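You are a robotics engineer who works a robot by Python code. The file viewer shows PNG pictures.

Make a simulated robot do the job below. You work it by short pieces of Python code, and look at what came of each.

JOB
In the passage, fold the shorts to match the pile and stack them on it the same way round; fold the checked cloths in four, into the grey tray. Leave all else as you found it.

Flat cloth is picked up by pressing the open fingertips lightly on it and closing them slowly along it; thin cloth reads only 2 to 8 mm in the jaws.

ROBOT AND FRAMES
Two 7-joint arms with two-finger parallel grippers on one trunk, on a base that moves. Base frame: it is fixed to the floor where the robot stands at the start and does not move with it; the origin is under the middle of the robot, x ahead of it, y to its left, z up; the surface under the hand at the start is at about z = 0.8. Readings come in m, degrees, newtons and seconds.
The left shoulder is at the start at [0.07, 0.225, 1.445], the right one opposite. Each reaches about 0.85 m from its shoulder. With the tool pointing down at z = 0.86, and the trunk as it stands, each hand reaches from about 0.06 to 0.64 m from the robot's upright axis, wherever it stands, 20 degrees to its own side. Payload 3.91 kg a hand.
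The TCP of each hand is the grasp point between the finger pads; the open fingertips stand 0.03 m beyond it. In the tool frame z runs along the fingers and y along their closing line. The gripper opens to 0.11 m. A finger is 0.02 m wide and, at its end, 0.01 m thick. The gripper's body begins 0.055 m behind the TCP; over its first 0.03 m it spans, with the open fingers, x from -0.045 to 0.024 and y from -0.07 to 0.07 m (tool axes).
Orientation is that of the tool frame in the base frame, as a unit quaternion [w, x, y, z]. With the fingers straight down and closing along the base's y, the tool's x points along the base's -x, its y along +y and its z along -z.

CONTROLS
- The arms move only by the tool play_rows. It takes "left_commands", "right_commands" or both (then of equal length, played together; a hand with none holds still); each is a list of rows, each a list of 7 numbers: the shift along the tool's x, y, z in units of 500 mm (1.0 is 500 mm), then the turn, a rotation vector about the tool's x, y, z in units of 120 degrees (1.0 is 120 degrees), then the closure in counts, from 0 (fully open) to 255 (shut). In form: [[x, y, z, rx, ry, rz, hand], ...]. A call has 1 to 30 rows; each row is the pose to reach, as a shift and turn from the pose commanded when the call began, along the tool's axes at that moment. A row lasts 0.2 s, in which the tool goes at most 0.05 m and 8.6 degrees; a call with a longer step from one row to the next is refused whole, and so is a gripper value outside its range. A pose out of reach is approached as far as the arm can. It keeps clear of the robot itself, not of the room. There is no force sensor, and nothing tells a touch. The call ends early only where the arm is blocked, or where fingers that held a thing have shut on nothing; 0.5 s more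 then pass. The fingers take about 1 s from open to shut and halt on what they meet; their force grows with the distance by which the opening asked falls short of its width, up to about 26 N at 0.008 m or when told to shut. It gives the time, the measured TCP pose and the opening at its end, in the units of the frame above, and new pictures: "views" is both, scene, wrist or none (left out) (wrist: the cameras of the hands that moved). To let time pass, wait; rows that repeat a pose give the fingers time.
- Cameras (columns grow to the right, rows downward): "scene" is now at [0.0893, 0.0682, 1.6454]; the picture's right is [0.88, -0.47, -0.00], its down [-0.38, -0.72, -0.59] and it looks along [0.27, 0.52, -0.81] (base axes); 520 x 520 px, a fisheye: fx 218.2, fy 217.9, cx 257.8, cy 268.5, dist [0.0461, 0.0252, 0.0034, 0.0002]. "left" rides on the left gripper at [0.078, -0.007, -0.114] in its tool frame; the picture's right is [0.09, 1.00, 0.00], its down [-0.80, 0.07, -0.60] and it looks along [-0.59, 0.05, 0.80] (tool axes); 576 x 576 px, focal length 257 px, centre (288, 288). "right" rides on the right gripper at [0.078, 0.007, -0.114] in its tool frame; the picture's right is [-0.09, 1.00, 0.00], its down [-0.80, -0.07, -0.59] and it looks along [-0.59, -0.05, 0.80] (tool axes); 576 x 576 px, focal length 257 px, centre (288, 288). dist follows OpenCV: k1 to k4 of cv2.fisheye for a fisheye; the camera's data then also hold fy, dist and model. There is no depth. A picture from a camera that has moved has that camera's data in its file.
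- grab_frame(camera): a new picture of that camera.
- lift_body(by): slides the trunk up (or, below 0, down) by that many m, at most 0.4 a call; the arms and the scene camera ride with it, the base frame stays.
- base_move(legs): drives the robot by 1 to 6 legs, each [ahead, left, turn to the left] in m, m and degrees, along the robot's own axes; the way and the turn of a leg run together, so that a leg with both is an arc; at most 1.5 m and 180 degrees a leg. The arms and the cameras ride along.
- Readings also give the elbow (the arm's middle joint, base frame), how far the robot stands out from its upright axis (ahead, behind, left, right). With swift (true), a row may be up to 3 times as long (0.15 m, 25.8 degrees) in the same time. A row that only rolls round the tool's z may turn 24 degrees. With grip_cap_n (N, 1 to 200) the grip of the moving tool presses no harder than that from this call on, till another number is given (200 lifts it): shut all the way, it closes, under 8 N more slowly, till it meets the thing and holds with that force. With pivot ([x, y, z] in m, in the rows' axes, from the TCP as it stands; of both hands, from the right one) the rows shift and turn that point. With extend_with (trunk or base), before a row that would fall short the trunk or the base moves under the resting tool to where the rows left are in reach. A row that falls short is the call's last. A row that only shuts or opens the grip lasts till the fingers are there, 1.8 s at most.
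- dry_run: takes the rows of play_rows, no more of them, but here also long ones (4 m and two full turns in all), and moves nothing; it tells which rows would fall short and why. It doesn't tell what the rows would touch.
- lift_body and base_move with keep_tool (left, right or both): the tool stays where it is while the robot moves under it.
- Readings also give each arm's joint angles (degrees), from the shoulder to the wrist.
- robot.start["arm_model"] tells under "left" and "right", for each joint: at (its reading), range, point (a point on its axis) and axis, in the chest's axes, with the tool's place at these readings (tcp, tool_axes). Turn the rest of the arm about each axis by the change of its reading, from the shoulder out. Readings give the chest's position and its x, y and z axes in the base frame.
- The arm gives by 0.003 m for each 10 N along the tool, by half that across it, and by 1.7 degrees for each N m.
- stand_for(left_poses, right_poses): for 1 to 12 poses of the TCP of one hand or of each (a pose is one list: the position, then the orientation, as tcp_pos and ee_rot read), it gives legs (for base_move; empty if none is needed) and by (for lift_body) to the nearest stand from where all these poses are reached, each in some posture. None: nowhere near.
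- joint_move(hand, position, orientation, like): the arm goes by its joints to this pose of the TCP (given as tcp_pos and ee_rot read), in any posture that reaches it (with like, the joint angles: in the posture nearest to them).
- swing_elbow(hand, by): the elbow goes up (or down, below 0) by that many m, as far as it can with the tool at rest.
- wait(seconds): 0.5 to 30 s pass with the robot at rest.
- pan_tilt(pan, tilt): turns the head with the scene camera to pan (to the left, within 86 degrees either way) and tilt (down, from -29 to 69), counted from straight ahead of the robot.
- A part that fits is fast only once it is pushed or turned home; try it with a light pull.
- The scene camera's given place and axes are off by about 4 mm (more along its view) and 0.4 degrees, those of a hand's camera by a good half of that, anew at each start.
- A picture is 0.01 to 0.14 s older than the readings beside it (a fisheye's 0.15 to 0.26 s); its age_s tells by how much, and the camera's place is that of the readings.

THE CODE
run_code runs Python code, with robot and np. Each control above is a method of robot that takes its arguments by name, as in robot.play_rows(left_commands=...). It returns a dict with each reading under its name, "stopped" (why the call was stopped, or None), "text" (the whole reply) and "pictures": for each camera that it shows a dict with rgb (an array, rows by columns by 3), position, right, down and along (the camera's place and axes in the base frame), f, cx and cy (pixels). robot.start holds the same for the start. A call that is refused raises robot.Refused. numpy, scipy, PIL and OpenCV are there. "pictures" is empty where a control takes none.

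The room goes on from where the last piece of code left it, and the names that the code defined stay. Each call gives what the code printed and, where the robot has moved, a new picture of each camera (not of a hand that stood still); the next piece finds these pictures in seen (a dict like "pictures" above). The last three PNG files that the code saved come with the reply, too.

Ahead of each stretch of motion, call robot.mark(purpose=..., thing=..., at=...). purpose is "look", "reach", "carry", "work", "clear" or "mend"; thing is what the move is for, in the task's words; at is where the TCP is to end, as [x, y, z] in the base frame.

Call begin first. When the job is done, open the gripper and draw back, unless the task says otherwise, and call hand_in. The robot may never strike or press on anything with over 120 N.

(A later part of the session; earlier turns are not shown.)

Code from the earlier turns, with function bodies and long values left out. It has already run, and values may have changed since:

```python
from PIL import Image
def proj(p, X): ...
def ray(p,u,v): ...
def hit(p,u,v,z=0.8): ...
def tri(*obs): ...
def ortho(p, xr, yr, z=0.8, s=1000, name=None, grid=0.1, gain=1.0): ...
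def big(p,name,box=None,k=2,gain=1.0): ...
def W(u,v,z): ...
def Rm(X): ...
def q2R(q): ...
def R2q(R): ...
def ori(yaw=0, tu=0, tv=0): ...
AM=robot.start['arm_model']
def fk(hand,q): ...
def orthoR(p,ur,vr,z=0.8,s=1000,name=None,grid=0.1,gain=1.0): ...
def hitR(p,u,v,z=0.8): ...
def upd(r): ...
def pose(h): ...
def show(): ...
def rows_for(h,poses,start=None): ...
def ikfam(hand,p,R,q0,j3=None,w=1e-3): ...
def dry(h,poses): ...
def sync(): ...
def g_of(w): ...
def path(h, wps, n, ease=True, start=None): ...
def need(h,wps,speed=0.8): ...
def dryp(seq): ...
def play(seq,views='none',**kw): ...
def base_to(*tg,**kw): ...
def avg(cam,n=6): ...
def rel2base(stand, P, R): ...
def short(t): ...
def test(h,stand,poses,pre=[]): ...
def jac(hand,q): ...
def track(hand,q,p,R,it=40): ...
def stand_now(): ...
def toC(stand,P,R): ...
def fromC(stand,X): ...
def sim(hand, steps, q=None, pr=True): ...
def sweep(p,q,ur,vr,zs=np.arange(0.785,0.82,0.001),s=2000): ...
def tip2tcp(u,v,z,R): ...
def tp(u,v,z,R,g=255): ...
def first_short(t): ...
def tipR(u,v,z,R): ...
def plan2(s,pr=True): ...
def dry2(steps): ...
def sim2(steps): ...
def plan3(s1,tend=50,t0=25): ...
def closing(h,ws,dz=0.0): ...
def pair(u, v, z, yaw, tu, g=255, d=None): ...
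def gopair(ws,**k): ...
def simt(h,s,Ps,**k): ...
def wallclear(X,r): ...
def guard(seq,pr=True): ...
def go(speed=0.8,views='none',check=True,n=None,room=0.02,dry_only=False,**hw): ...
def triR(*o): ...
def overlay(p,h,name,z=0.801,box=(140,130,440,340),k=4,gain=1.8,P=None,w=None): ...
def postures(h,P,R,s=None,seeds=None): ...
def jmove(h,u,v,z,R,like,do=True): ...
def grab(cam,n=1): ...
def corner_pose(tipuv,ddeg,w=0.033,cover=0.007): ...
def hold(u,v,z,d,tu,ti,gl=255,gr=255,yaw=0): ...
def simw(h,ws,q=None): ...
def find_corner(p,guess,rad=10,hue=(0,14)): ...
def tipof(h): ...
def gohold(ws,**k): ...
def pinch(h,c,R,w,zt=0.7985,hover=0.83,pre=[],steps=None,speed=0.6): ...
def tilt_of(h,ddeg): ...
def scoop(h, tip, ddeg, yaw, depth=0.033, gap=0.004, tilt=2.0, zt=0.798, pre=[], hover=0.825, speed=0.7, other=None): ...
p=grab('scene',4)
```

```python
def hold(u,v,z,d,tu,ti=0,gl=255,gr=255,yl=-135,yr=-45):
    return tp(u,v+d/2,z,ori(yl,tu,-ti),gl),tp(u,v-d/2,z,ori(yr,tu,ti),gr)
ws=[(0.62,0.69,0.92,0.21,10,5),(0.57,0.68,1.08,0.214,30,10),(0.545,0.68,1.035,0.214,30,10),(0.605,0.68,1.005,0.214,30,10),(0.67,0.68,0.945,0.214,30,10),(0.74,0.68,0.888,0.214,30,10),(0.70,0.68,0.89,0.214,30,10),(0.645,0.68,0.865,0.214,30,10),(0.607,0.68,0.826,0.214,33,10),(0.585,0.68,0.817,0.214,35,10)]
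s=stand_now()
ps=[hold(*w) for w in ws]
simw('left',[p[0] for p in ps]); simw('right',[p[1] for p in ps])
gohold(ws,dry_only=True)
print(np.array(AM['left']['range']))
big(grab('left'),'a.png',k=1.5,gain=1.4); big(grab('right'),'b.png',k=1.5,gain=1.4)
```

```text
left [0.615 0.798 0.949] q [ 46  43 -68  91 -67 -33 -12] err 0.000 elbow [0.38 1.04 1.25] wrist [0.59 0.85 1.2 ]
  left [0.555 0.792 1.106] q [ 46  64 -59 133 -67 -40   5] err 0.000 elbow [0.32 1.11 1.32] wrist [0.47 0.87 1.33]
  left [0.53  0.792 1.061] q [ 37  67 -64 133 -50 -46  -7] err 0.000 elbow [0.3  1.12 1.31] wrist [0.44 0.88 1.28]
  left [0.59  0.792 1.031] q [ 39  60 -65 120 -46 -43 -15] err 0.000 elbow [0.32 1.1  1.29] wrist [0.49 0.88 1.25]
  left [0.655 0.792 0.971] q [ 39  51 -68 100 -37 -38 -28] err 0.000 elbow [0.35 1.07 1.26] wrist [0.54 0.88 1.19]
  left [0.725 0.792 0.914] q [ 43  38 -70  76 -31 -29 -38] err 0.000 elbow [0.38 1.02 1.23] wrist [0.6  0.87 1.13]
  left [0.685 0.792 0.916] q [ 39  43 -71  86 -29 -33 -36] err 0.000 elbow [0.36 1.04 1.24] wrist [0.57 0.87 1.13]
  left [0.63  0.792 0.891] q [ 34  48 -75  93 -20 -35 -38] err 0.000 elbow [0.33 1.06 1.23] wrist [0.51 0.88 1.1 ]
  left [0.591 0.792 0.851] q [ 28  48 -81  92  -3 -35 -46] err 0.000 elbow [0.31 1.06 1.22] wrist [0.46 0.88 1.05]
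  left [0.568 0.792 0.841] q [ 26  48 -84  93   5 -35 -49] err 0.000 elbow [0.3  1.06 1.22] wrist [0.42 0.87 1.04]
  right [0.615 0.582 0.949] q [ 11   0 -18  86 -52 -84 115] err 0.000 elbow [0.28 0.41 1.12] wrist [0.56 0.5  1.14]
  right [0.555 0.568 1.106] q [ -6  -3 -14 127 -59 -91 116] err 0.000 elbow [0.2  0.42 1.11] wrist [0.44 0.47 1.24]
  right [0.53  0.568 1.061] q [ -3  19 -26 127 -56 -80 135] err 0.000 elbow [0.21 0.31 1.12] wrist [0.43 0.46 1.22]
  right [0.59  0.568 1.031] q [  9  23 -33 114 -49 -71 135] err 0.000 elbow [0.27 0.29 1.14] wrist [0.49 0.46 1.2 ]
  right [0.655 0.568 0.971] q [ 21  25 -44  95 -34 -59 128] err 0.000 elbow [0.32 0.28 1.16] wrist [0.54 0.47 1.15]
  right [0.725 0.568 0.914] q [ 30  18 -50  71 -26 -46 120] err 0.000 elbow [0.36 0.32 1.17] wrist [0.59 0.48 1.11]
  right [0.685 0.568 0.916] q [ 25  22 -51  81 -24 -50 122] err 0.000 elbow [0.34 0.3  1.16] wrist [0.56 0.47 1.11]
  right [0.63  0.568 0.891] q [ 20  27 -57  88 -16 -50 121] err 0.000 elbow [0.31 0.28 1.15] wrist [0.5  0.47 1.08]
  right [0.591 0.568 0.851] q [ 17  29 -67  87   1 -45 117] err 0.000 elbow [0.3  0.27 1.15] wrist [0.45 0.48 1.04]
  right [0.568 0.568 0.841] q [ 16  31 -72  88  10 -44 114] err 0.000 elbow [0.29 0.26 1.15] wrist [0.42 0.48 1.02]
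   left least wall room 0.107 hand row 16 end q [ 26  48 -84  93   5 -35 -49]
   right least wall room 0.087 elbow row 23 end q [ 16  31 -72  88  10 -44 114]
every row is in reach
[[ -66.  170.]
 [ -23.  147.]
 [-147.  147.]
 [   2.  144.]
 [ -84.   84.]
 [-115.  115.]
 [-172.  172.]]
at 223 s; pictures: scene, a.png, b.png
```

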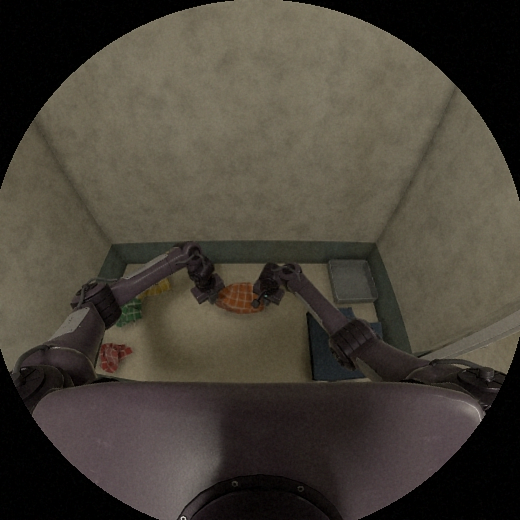

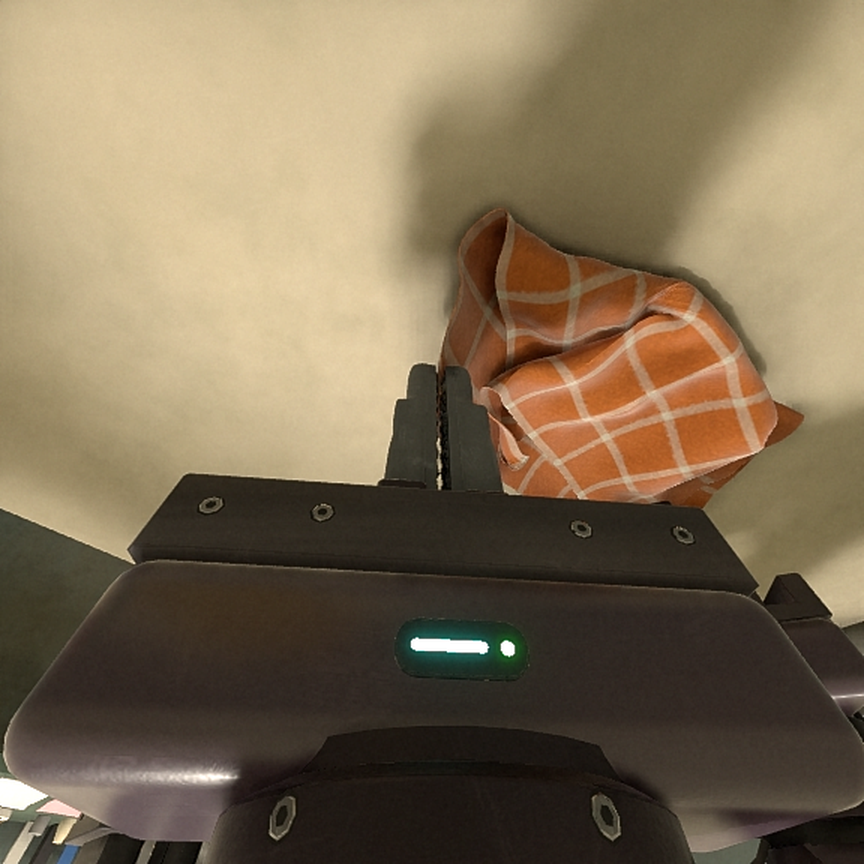

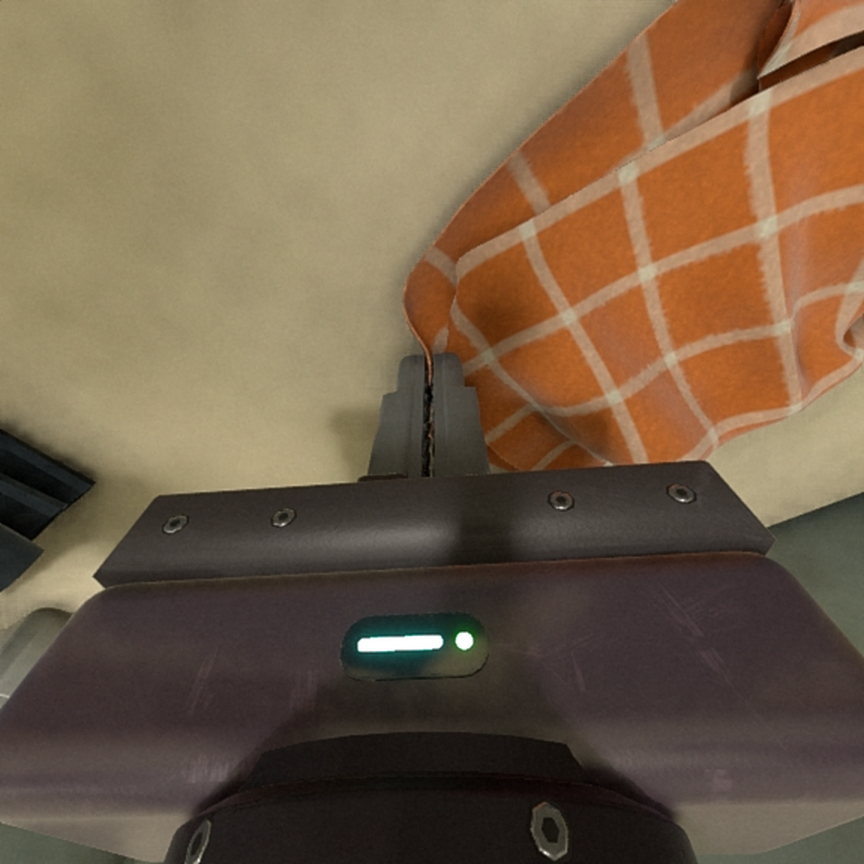

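```python
robot.mark(purpose='work',thing='orange checked cloth',at=list(W(0.57,0.68,1.11)))
gohold([(0.63,0.69,0.92,0.205,10,5),(0.57,0.68,1.08,0.21,30,10)],speed=0.6)
show()
p=grab('scene',4); big(p,'a.png',(150,190,350,390),4,1.5)
l=grab('left'); r=grab('right')
Image.fromarray(np.clip(np.hstack([l['rgb'],r['rgb']]).astype(float)*1.4,0,255).astype(np.uint8)).save('b.png')
```

```text
left room [0.5547 0.7897 1.106 ] z [ 0.5  -0.16 -0.85] x [0.64 0.73 0.24] open 0.0022 elbow [0.33 1.11 1.31] [46.8, 62.9, -60.5, 133.6, -68.1, -41.8, 7.7]
right room [0.5545 0.5702 1.1064] z [ 0.5   0.16 -0.85] x [-0.64  0.73 -0.24] open 0.0018 elbow [0.19 0.42 1.11] [-6.4, -1.7, -14.6, 128.0, -57.3, -90.6, 115.2]
base [0.137 0.627] -0.2 chest z 1.409 out [0.44, 0.26, 0.56, 0.28] stopped None t 226.1
at 228 s; pictures: scene, right, left, a.png, b.png
```

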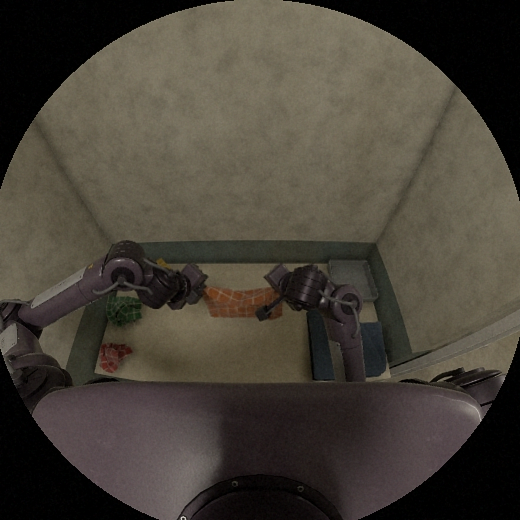

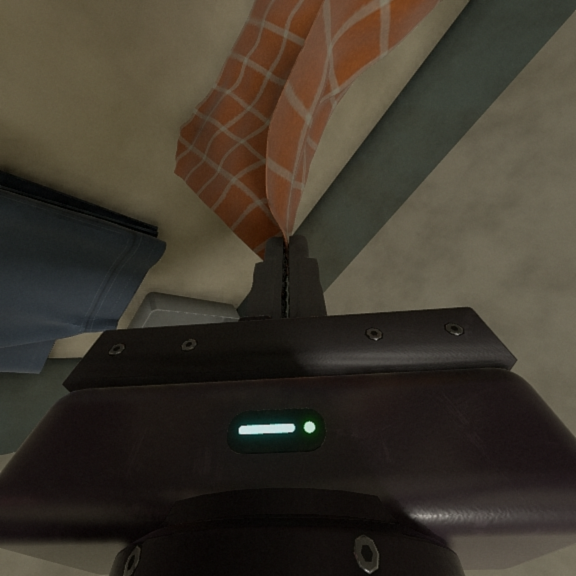

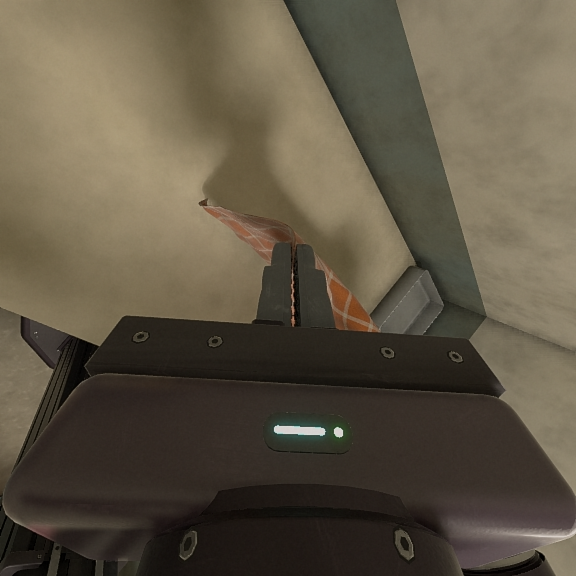

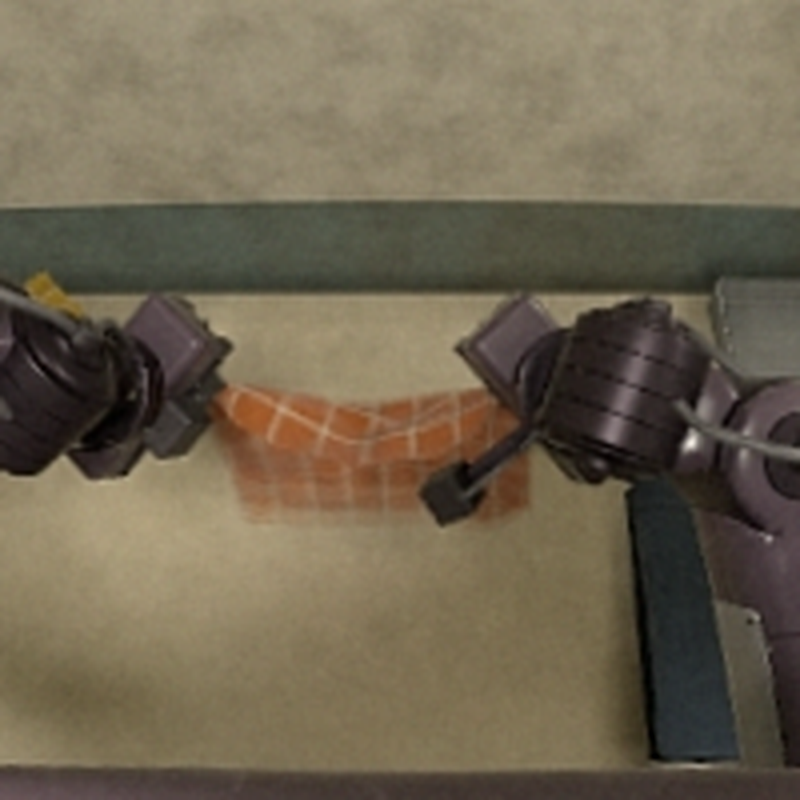

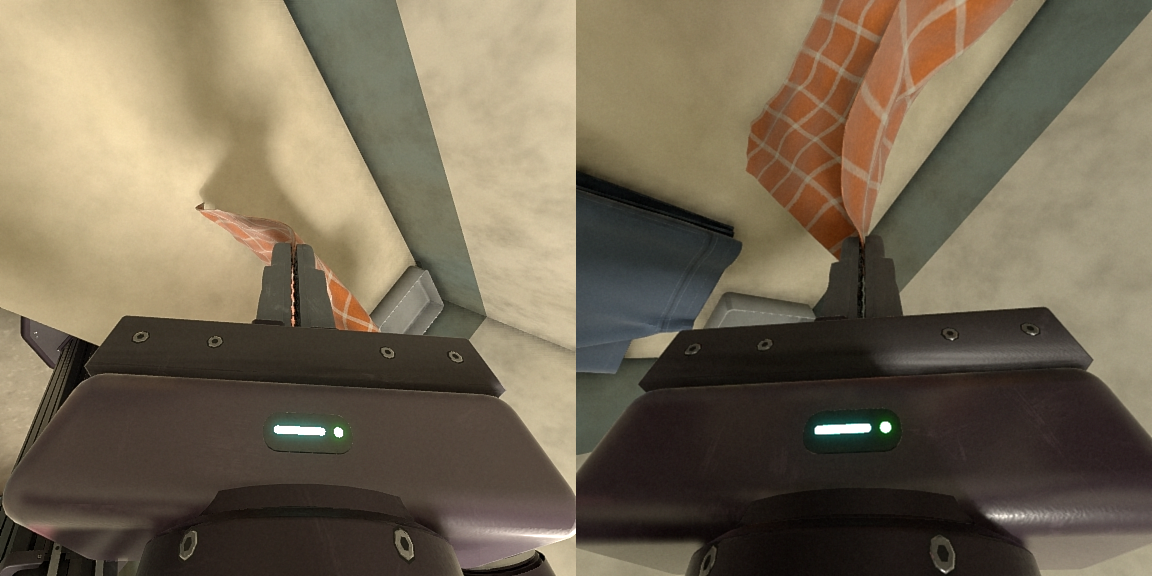

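```python
p=grab('scene',6); big(p,'a.png',(195,270,305,335),10,1.6)
r=grab('right',3); big(r,'b.png',(150,0,480,290),3,1.8)
l=grab('left',3); big(l,'c.png',(170,170,400,340),4,1.5)
print(tipof('left'),tipof('right'))
for z in (0.82,0.83,0.84): print(z,hitR(l,200,204,z),hitR(r,176,172,z))
```

```text
[0.56966144 0.78480805 1.08048197] [0.56951643 0.575115   1.08089231]
0.82 [0.57641902 0.79387928 0.82      ] [0.59044149 0.52001013 0.82      ]
0.83 [0.57559549 0.79579244 0.83      ] [0.58668682 0.5225343  0.83      ]
0.84 [0.57477196 0.79770559 0.84      ] [0.58293216 0.52505848 0.84      ]
at 229 s; pictures: a.png, b.png, c.png
```

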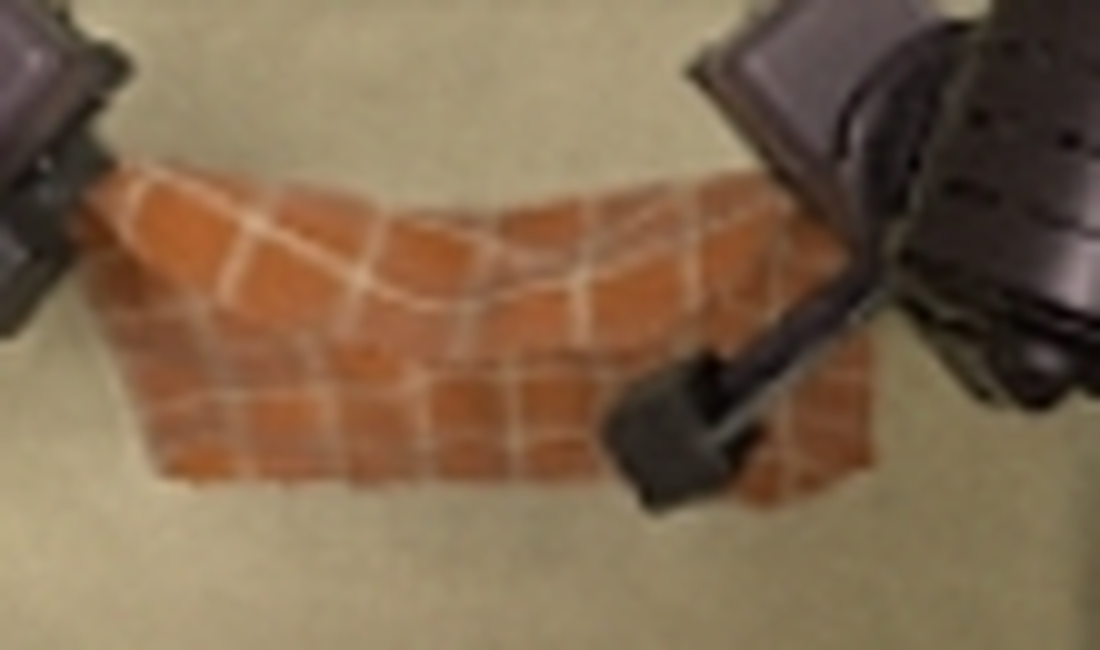

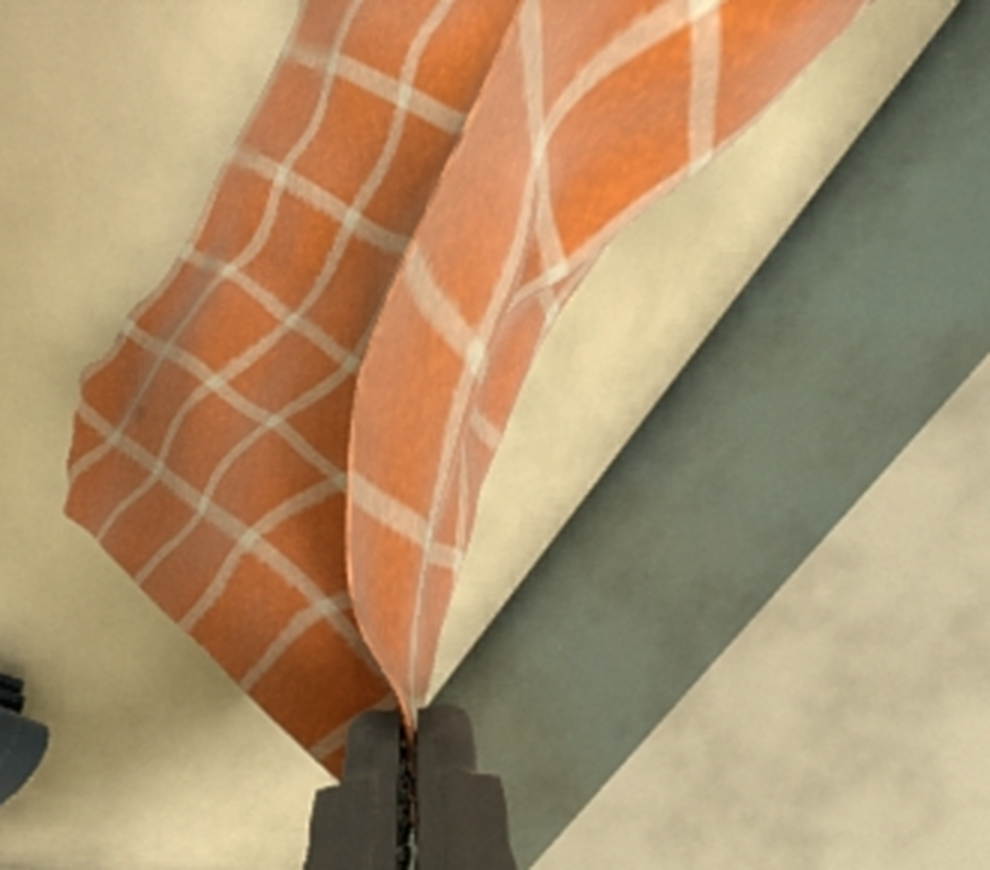

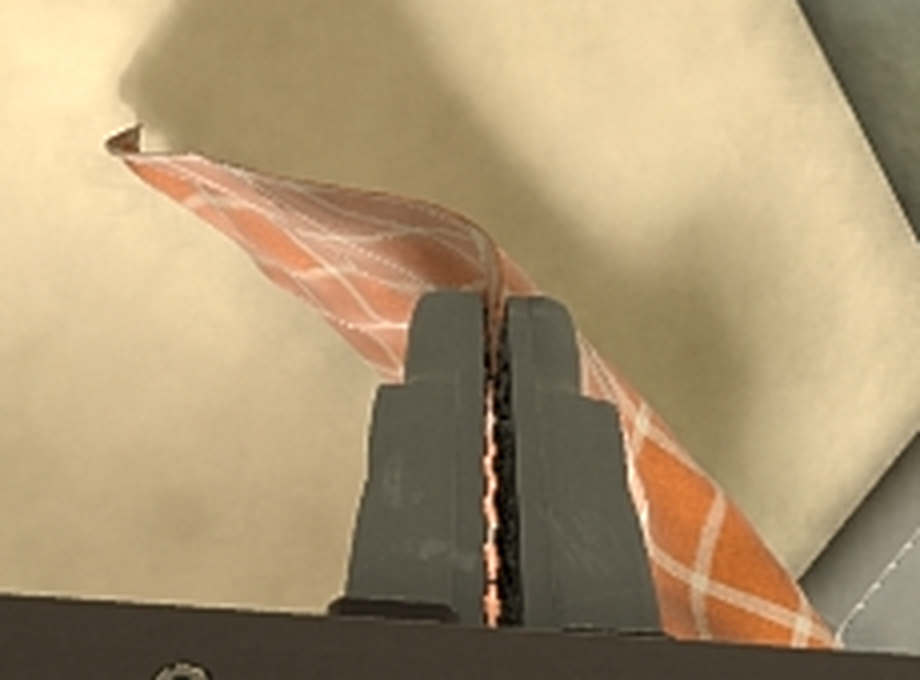

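```python
gohold([(0.55,0.675,1.062,0.23,30,10)],speed=0.25)
show()
p=grab('scene',6); big(p,'a.png',(195,270,305,345),9,1.6)
r=grab('right',3); big(r,'b.png',(150,0,480,290),3,1.8)
l=grab('left',3); big(l,'c.png',(170,170,400,340),4,1.5)
```

```text
left room [0.5344 0.7946 1.0881] z [ 0.5  -0.16 -0.85] x [0.64 0.73 0.24] open 0.0022 elbow [0.31 1.12 1.32] [42.3, 66.7, -62.2, 135.9, -60.4, -44.5, 2.8]
right room [0.5343 0.5545 1.0879] z [ 0.5   0.17 -0.85] x [-0.64  0.73 -0.24] open 0.0018 elbow [0.17 0.38 1.11] [-10.2, 5.7, -14.7, 130.7, -57.2, -85.1, 119.3]
base [0.137 0.627] -0.2 chest z 1.409 out [0.42, 0.26, 0.56, 0.31] stopped None t 230.4
at 231 s; pictures: scene, right, left, a.png, b.png, c.png
```

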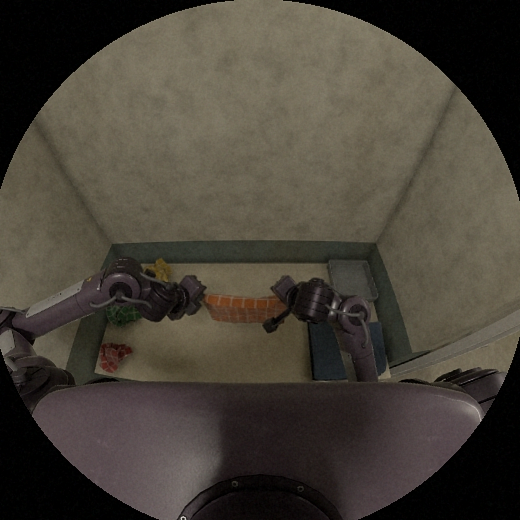

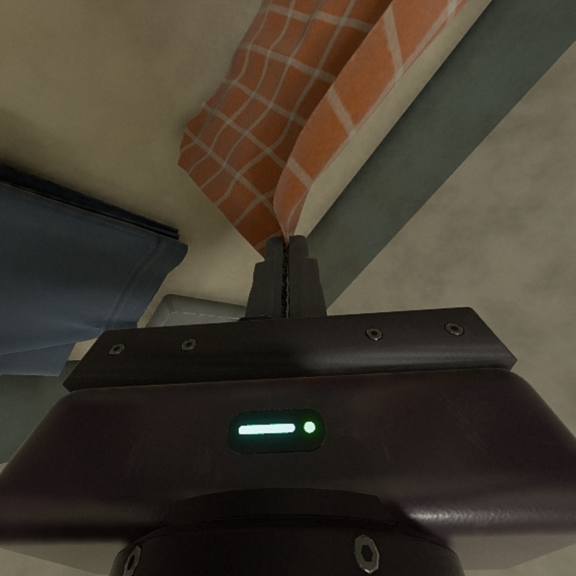

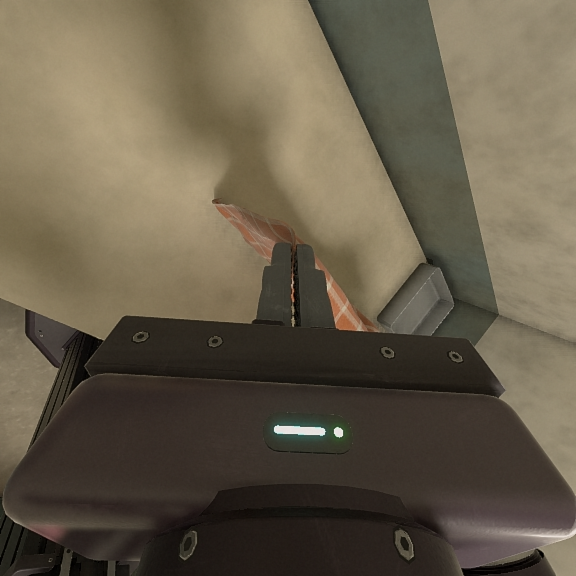

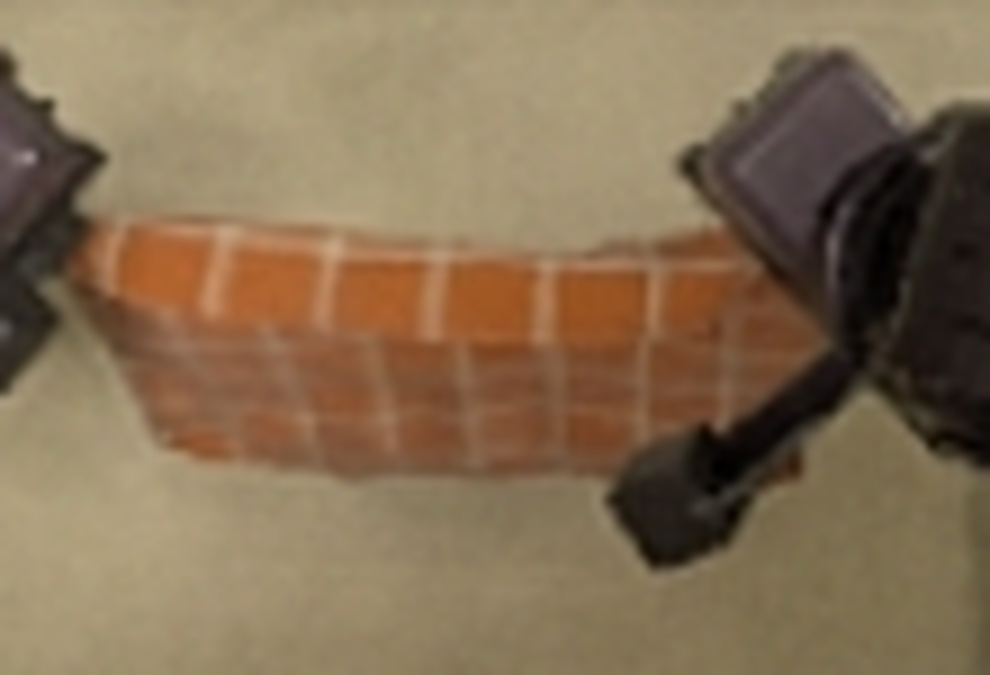

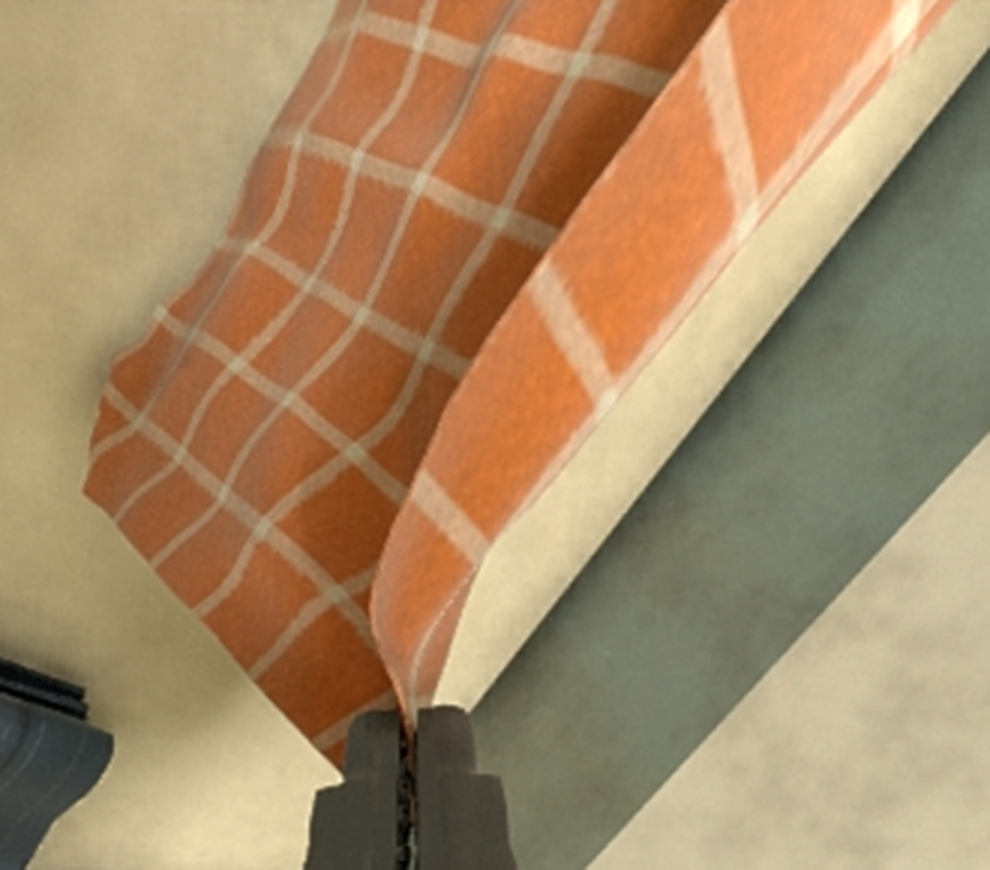

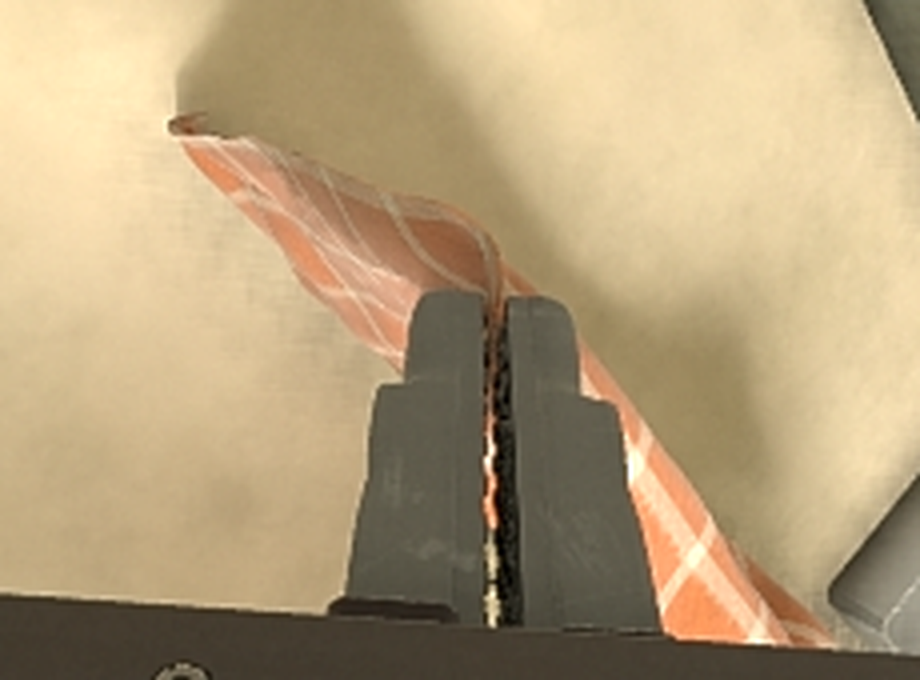

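```python
gohold([(0.562,0.675,1.04,0.231,30,10),(0.61,0.675,1.008,0.232,30,10),(0.675,0.675,0.95,0.232,30,10),(0.745,0.675,0.892,0.232,30,10)],speed=0.45)
show()
p=grab('scene',6); orthoR(p,(0.45,0.85),(0.45,0.9),0.801,2200,'a.png',0.05,1.5)
r=grab('right',2); big(r,'b.png',(0,0,576,330),2,1.6)
l=grab('left',2); big(l,'c.png',(0,0,576,330),2,1.4)
```

```text
left room [0.7295 0.7948 0.9184] z [ 0.5  -0.16 -0.85] x [0.64 0.73 0.24] open 0.0022 elbow [0.38 1.02 1.24] [43.4, 38.7, -70.7, 77.3, -31.0, -30.0, -37.4]
right room [0.7298 0.5525 0.9182] z [ 0.5   0.17 -0.85] x [-0.64  0.73 -0.24] open 0.0018 elbow [0.34 0.32 1.15] [25.8, 17.8, -42.4, 73.4, -25.0, -47.7, 112.5]
base [0.137 0.627] -0.2 chest z 1.4097 out [0.62, 0.26, 0.48, 0.38] stopped None t 234.1
at 234 s; pictures: scene, right, left, a.png, b.png, c.png
```

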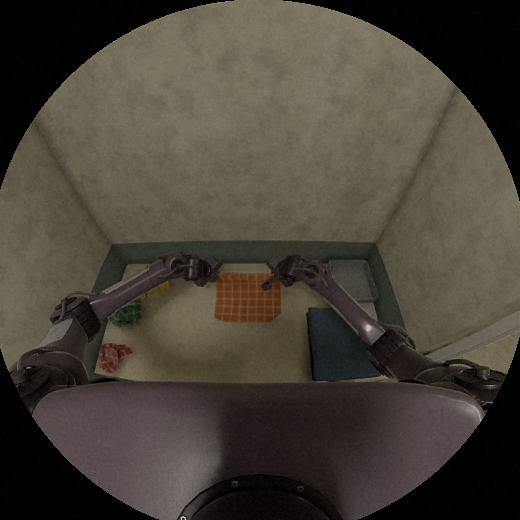

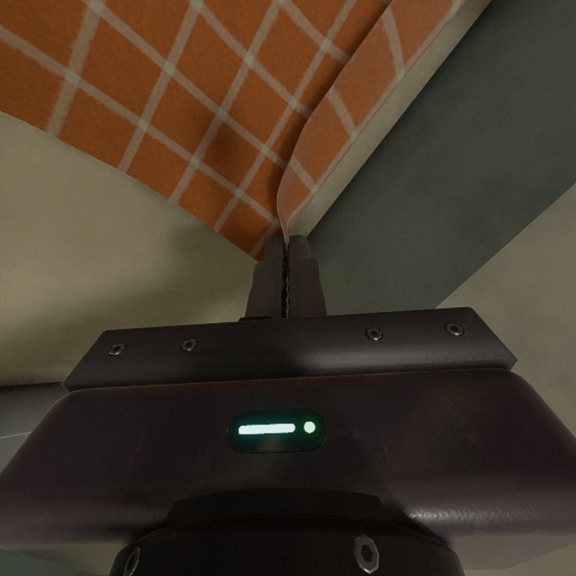

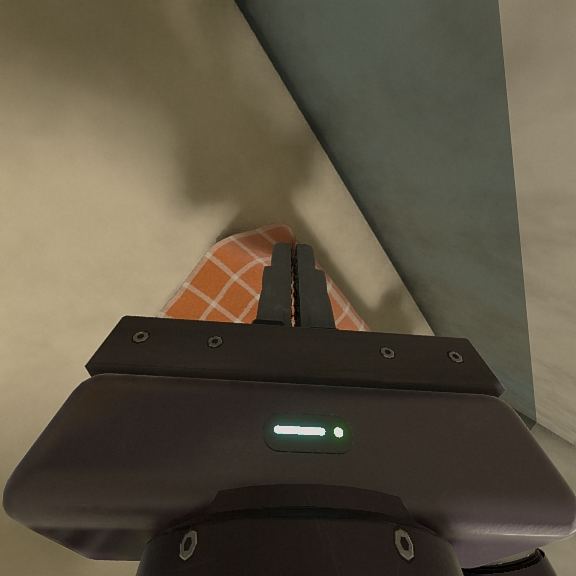

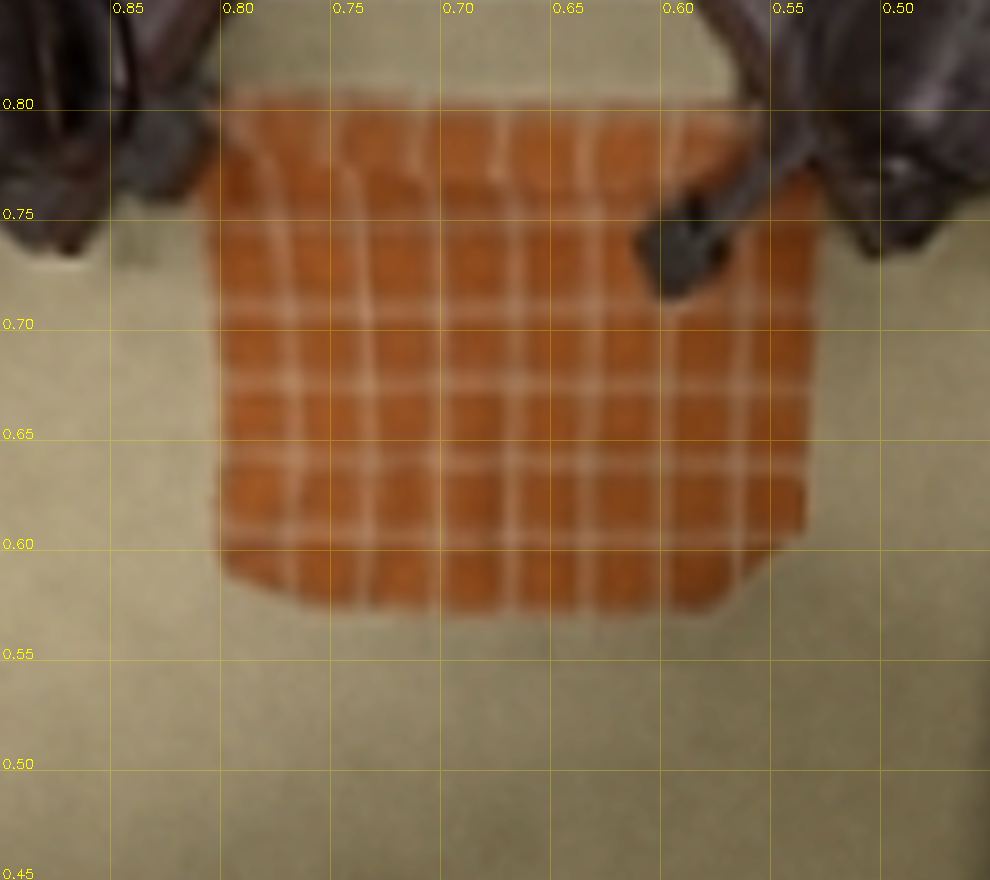

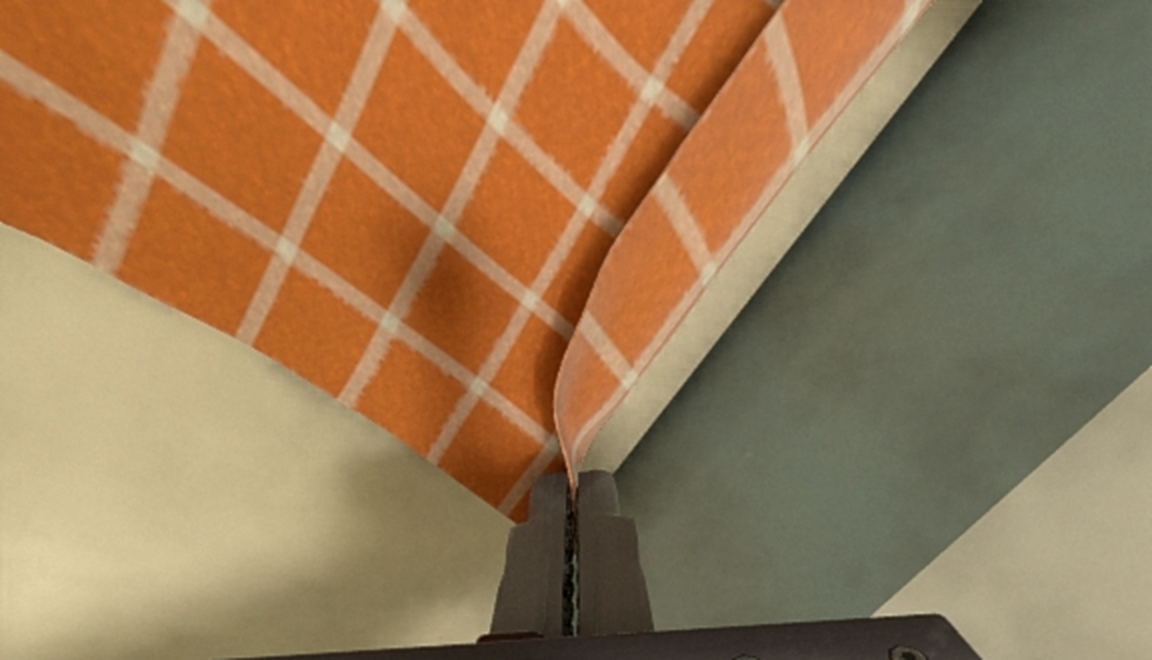

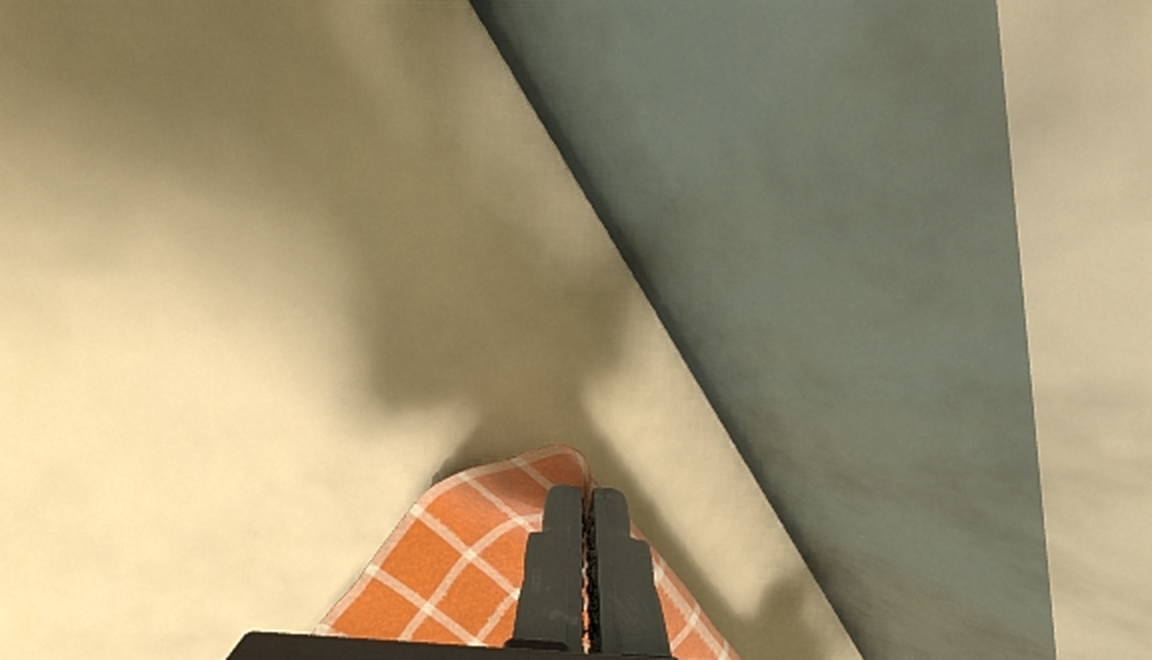

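```python
gohold([(0.705,0.675,0.893,0.233,30,10),(0.655,0.675,0.872,0.234,30,8),(0.618,0.675,0.838,0.234,30,6)],speed=0.4)
show()
p=grab('scene',6); orthoR(p,(0.45,0.85),(0.45,0.9),0.801,2200,'a.png',0.05,1.5)
r=grab('right',2); big(r,'b.png',(0,0,576,330),2,1.6)
l=grab('left',2); big(l,'c.png',(0,0,576,330),2,1.4)
```

```text
left room [0.6023 0.7947 0.8641] z [ 0.5  -0.11 -0.86] x [0.63 0.72 0.28] open 0.0022 elbow [0.33 1.06 1.22] [31.6, 47.0, -79.4, 93.0, -12.9, -40.1, -41.2]
right room [0.6036 0.5546 0.8648] z [ 0.5   0.1  -0.86] x [-0.63  0.72 -0.28] open 0.0018 elbow [0.28 0.28 1.15] [13.6, 27.2, -56.9, 88.5, -4.7, -51.8, 111.0]
base [0.137 0.627] -0.2 chest z 1.4098 out [0.5, 0.26, 0.5, 0.43] stopped None t 237.4
at 238 s; pictures: scene, right, left, a.png, b.png, c.png
```

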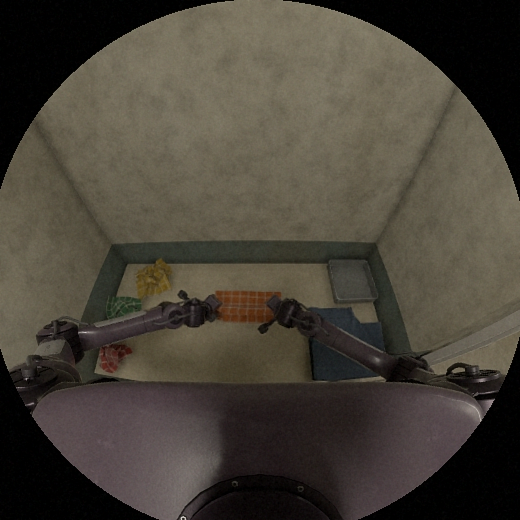

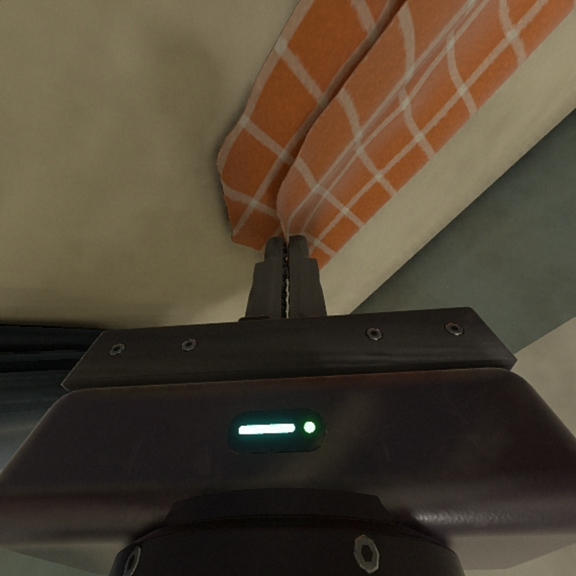

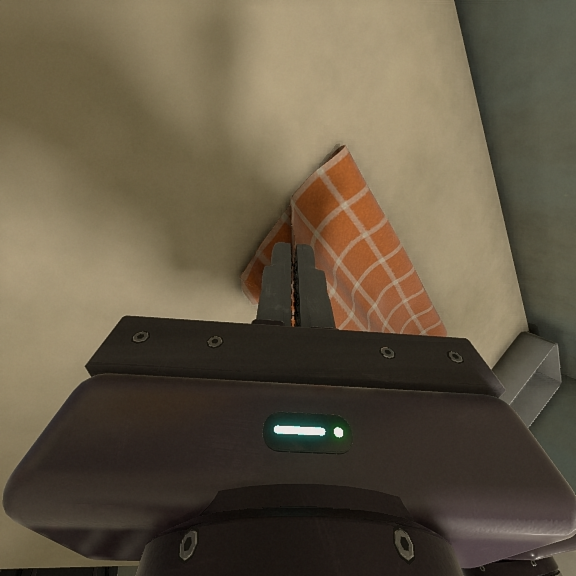

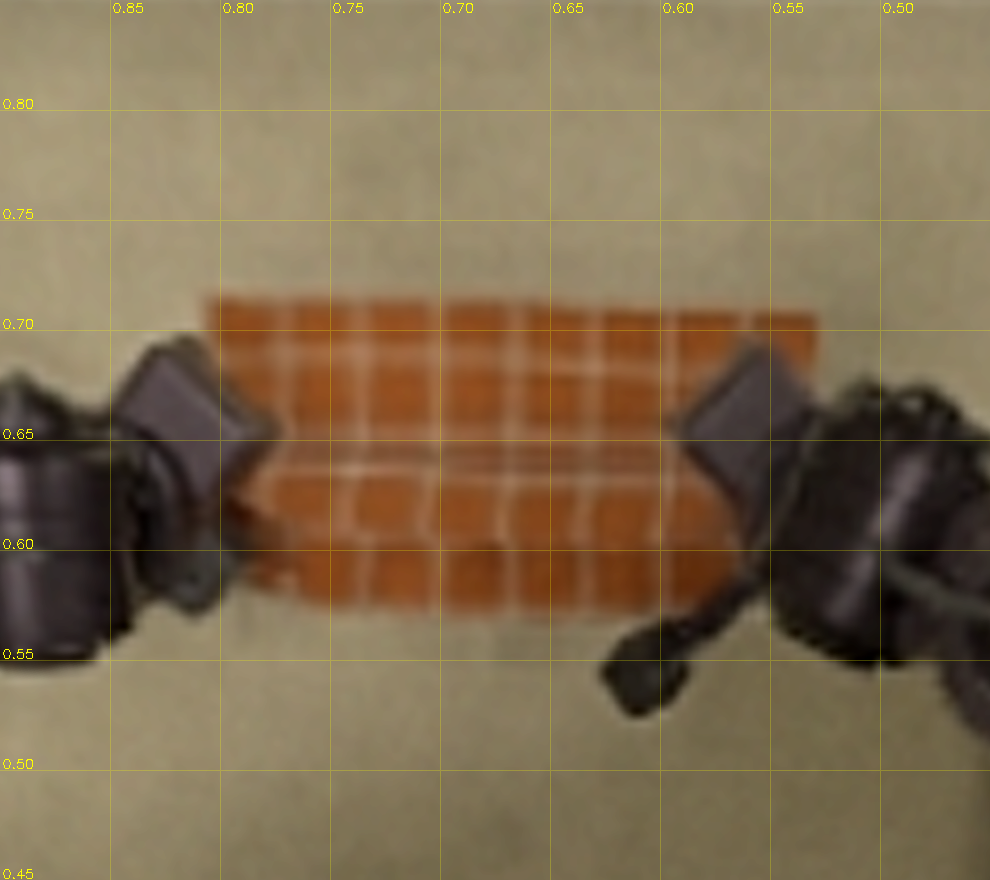

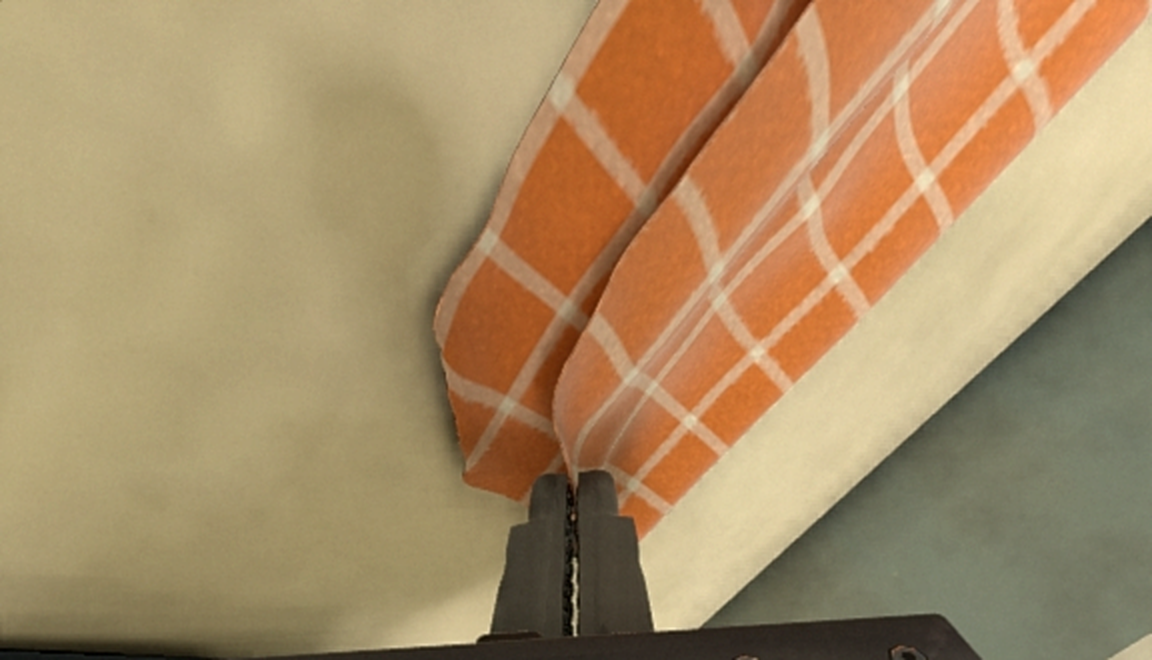

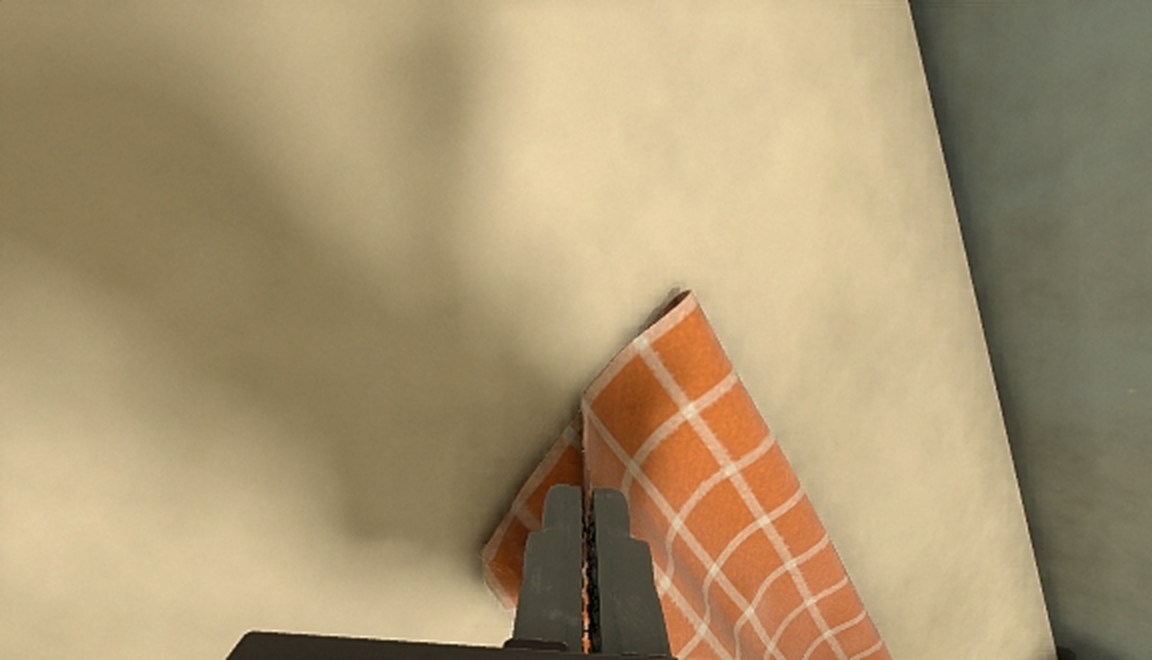

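```python
gohold([(0.606,0.675,0.82,0.234,18,4),(0.599,0.675,0.809,0.234,8,2)],speed=0.5)
r0=grab('right'); l0=grab('left')
robot.mark(purpose='clear',thing='orange checked cloth',at=list(W(0.55,0.675,0.87)))
def release(u,v,z,d,tu,ti,w=0.03,out=0.035):
    # the inner fingers rest while the jaws open, then wipe outward along the diagonals
    seq={'left':[],'right':[]}
    def add(s,zz,ww):
        a=hold(u-s*0.707,v,zz,d+2*s*0.707,tu,ti,g_of(ww),g_of(ww)); seq['left'].append(a[0]); seq['right'].append(a[1])
    for ww in (0.014,0.022,w): add(ww/2*0.8,z+0.001,ww)
    add(w/2,z+0.001,w)
    for k in (1,2,3): add(w/2+out*k/3,z+0.001*k/3,w)
    add(w/2+out+0.008,z+0.012,w)
    return seq
seq=release(0.599,0.675,0.809,0.234,8,2); print(short(dryp(seq))); play(seq)
show()
r=grab('right',2); l=grab('left',2)
im=np.vstack([np.hstack([l0['rgb'][80:330,100:480],r0['rgb'][80:330,100:480]]),np.hstack([l['rgb'][80:330,100:480],r['rgb'][80:330,100:480]])])
Image.fromarray(np.clip(im*1.5,0,255).astype(np.uint8)).resize((1520,1000),Image.LANCZOS).save('b.png')
p=grab('scene',6); orthoR(p,(0.45,0.85),(0.45,0.9),0.803,2200,'a.png',0.05,1.5)
```

```text
every row is in reach
left room [0.5538 0.8335 0.851 ] z [ 0.14 -0.04 -0.99] x [0.7  0.71 0.07] open 0.0302 elbow [0.34 1.05 1.23] [33.1, 45.5, -70.5, 88.2, -50.5, -36.4, -24.5]
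right room [0.5542 0.5152 0.8507] z [ 0.14  0.04 -0.99] x [-0.7   0.71 -0.07] open 0.0296 elbow [0.25 0.32 1.12] [5.4, 17.9, -30.3, 85.6, -43.7, -66.9, 118.6]
base [0.137 0.627] -0.2 chest z 1.4097 out [0.47, 0.26, 0.5, 0.38] stopped None t 241.8
at 242 s; pictures: scene, right, left, b.png, a.png
```

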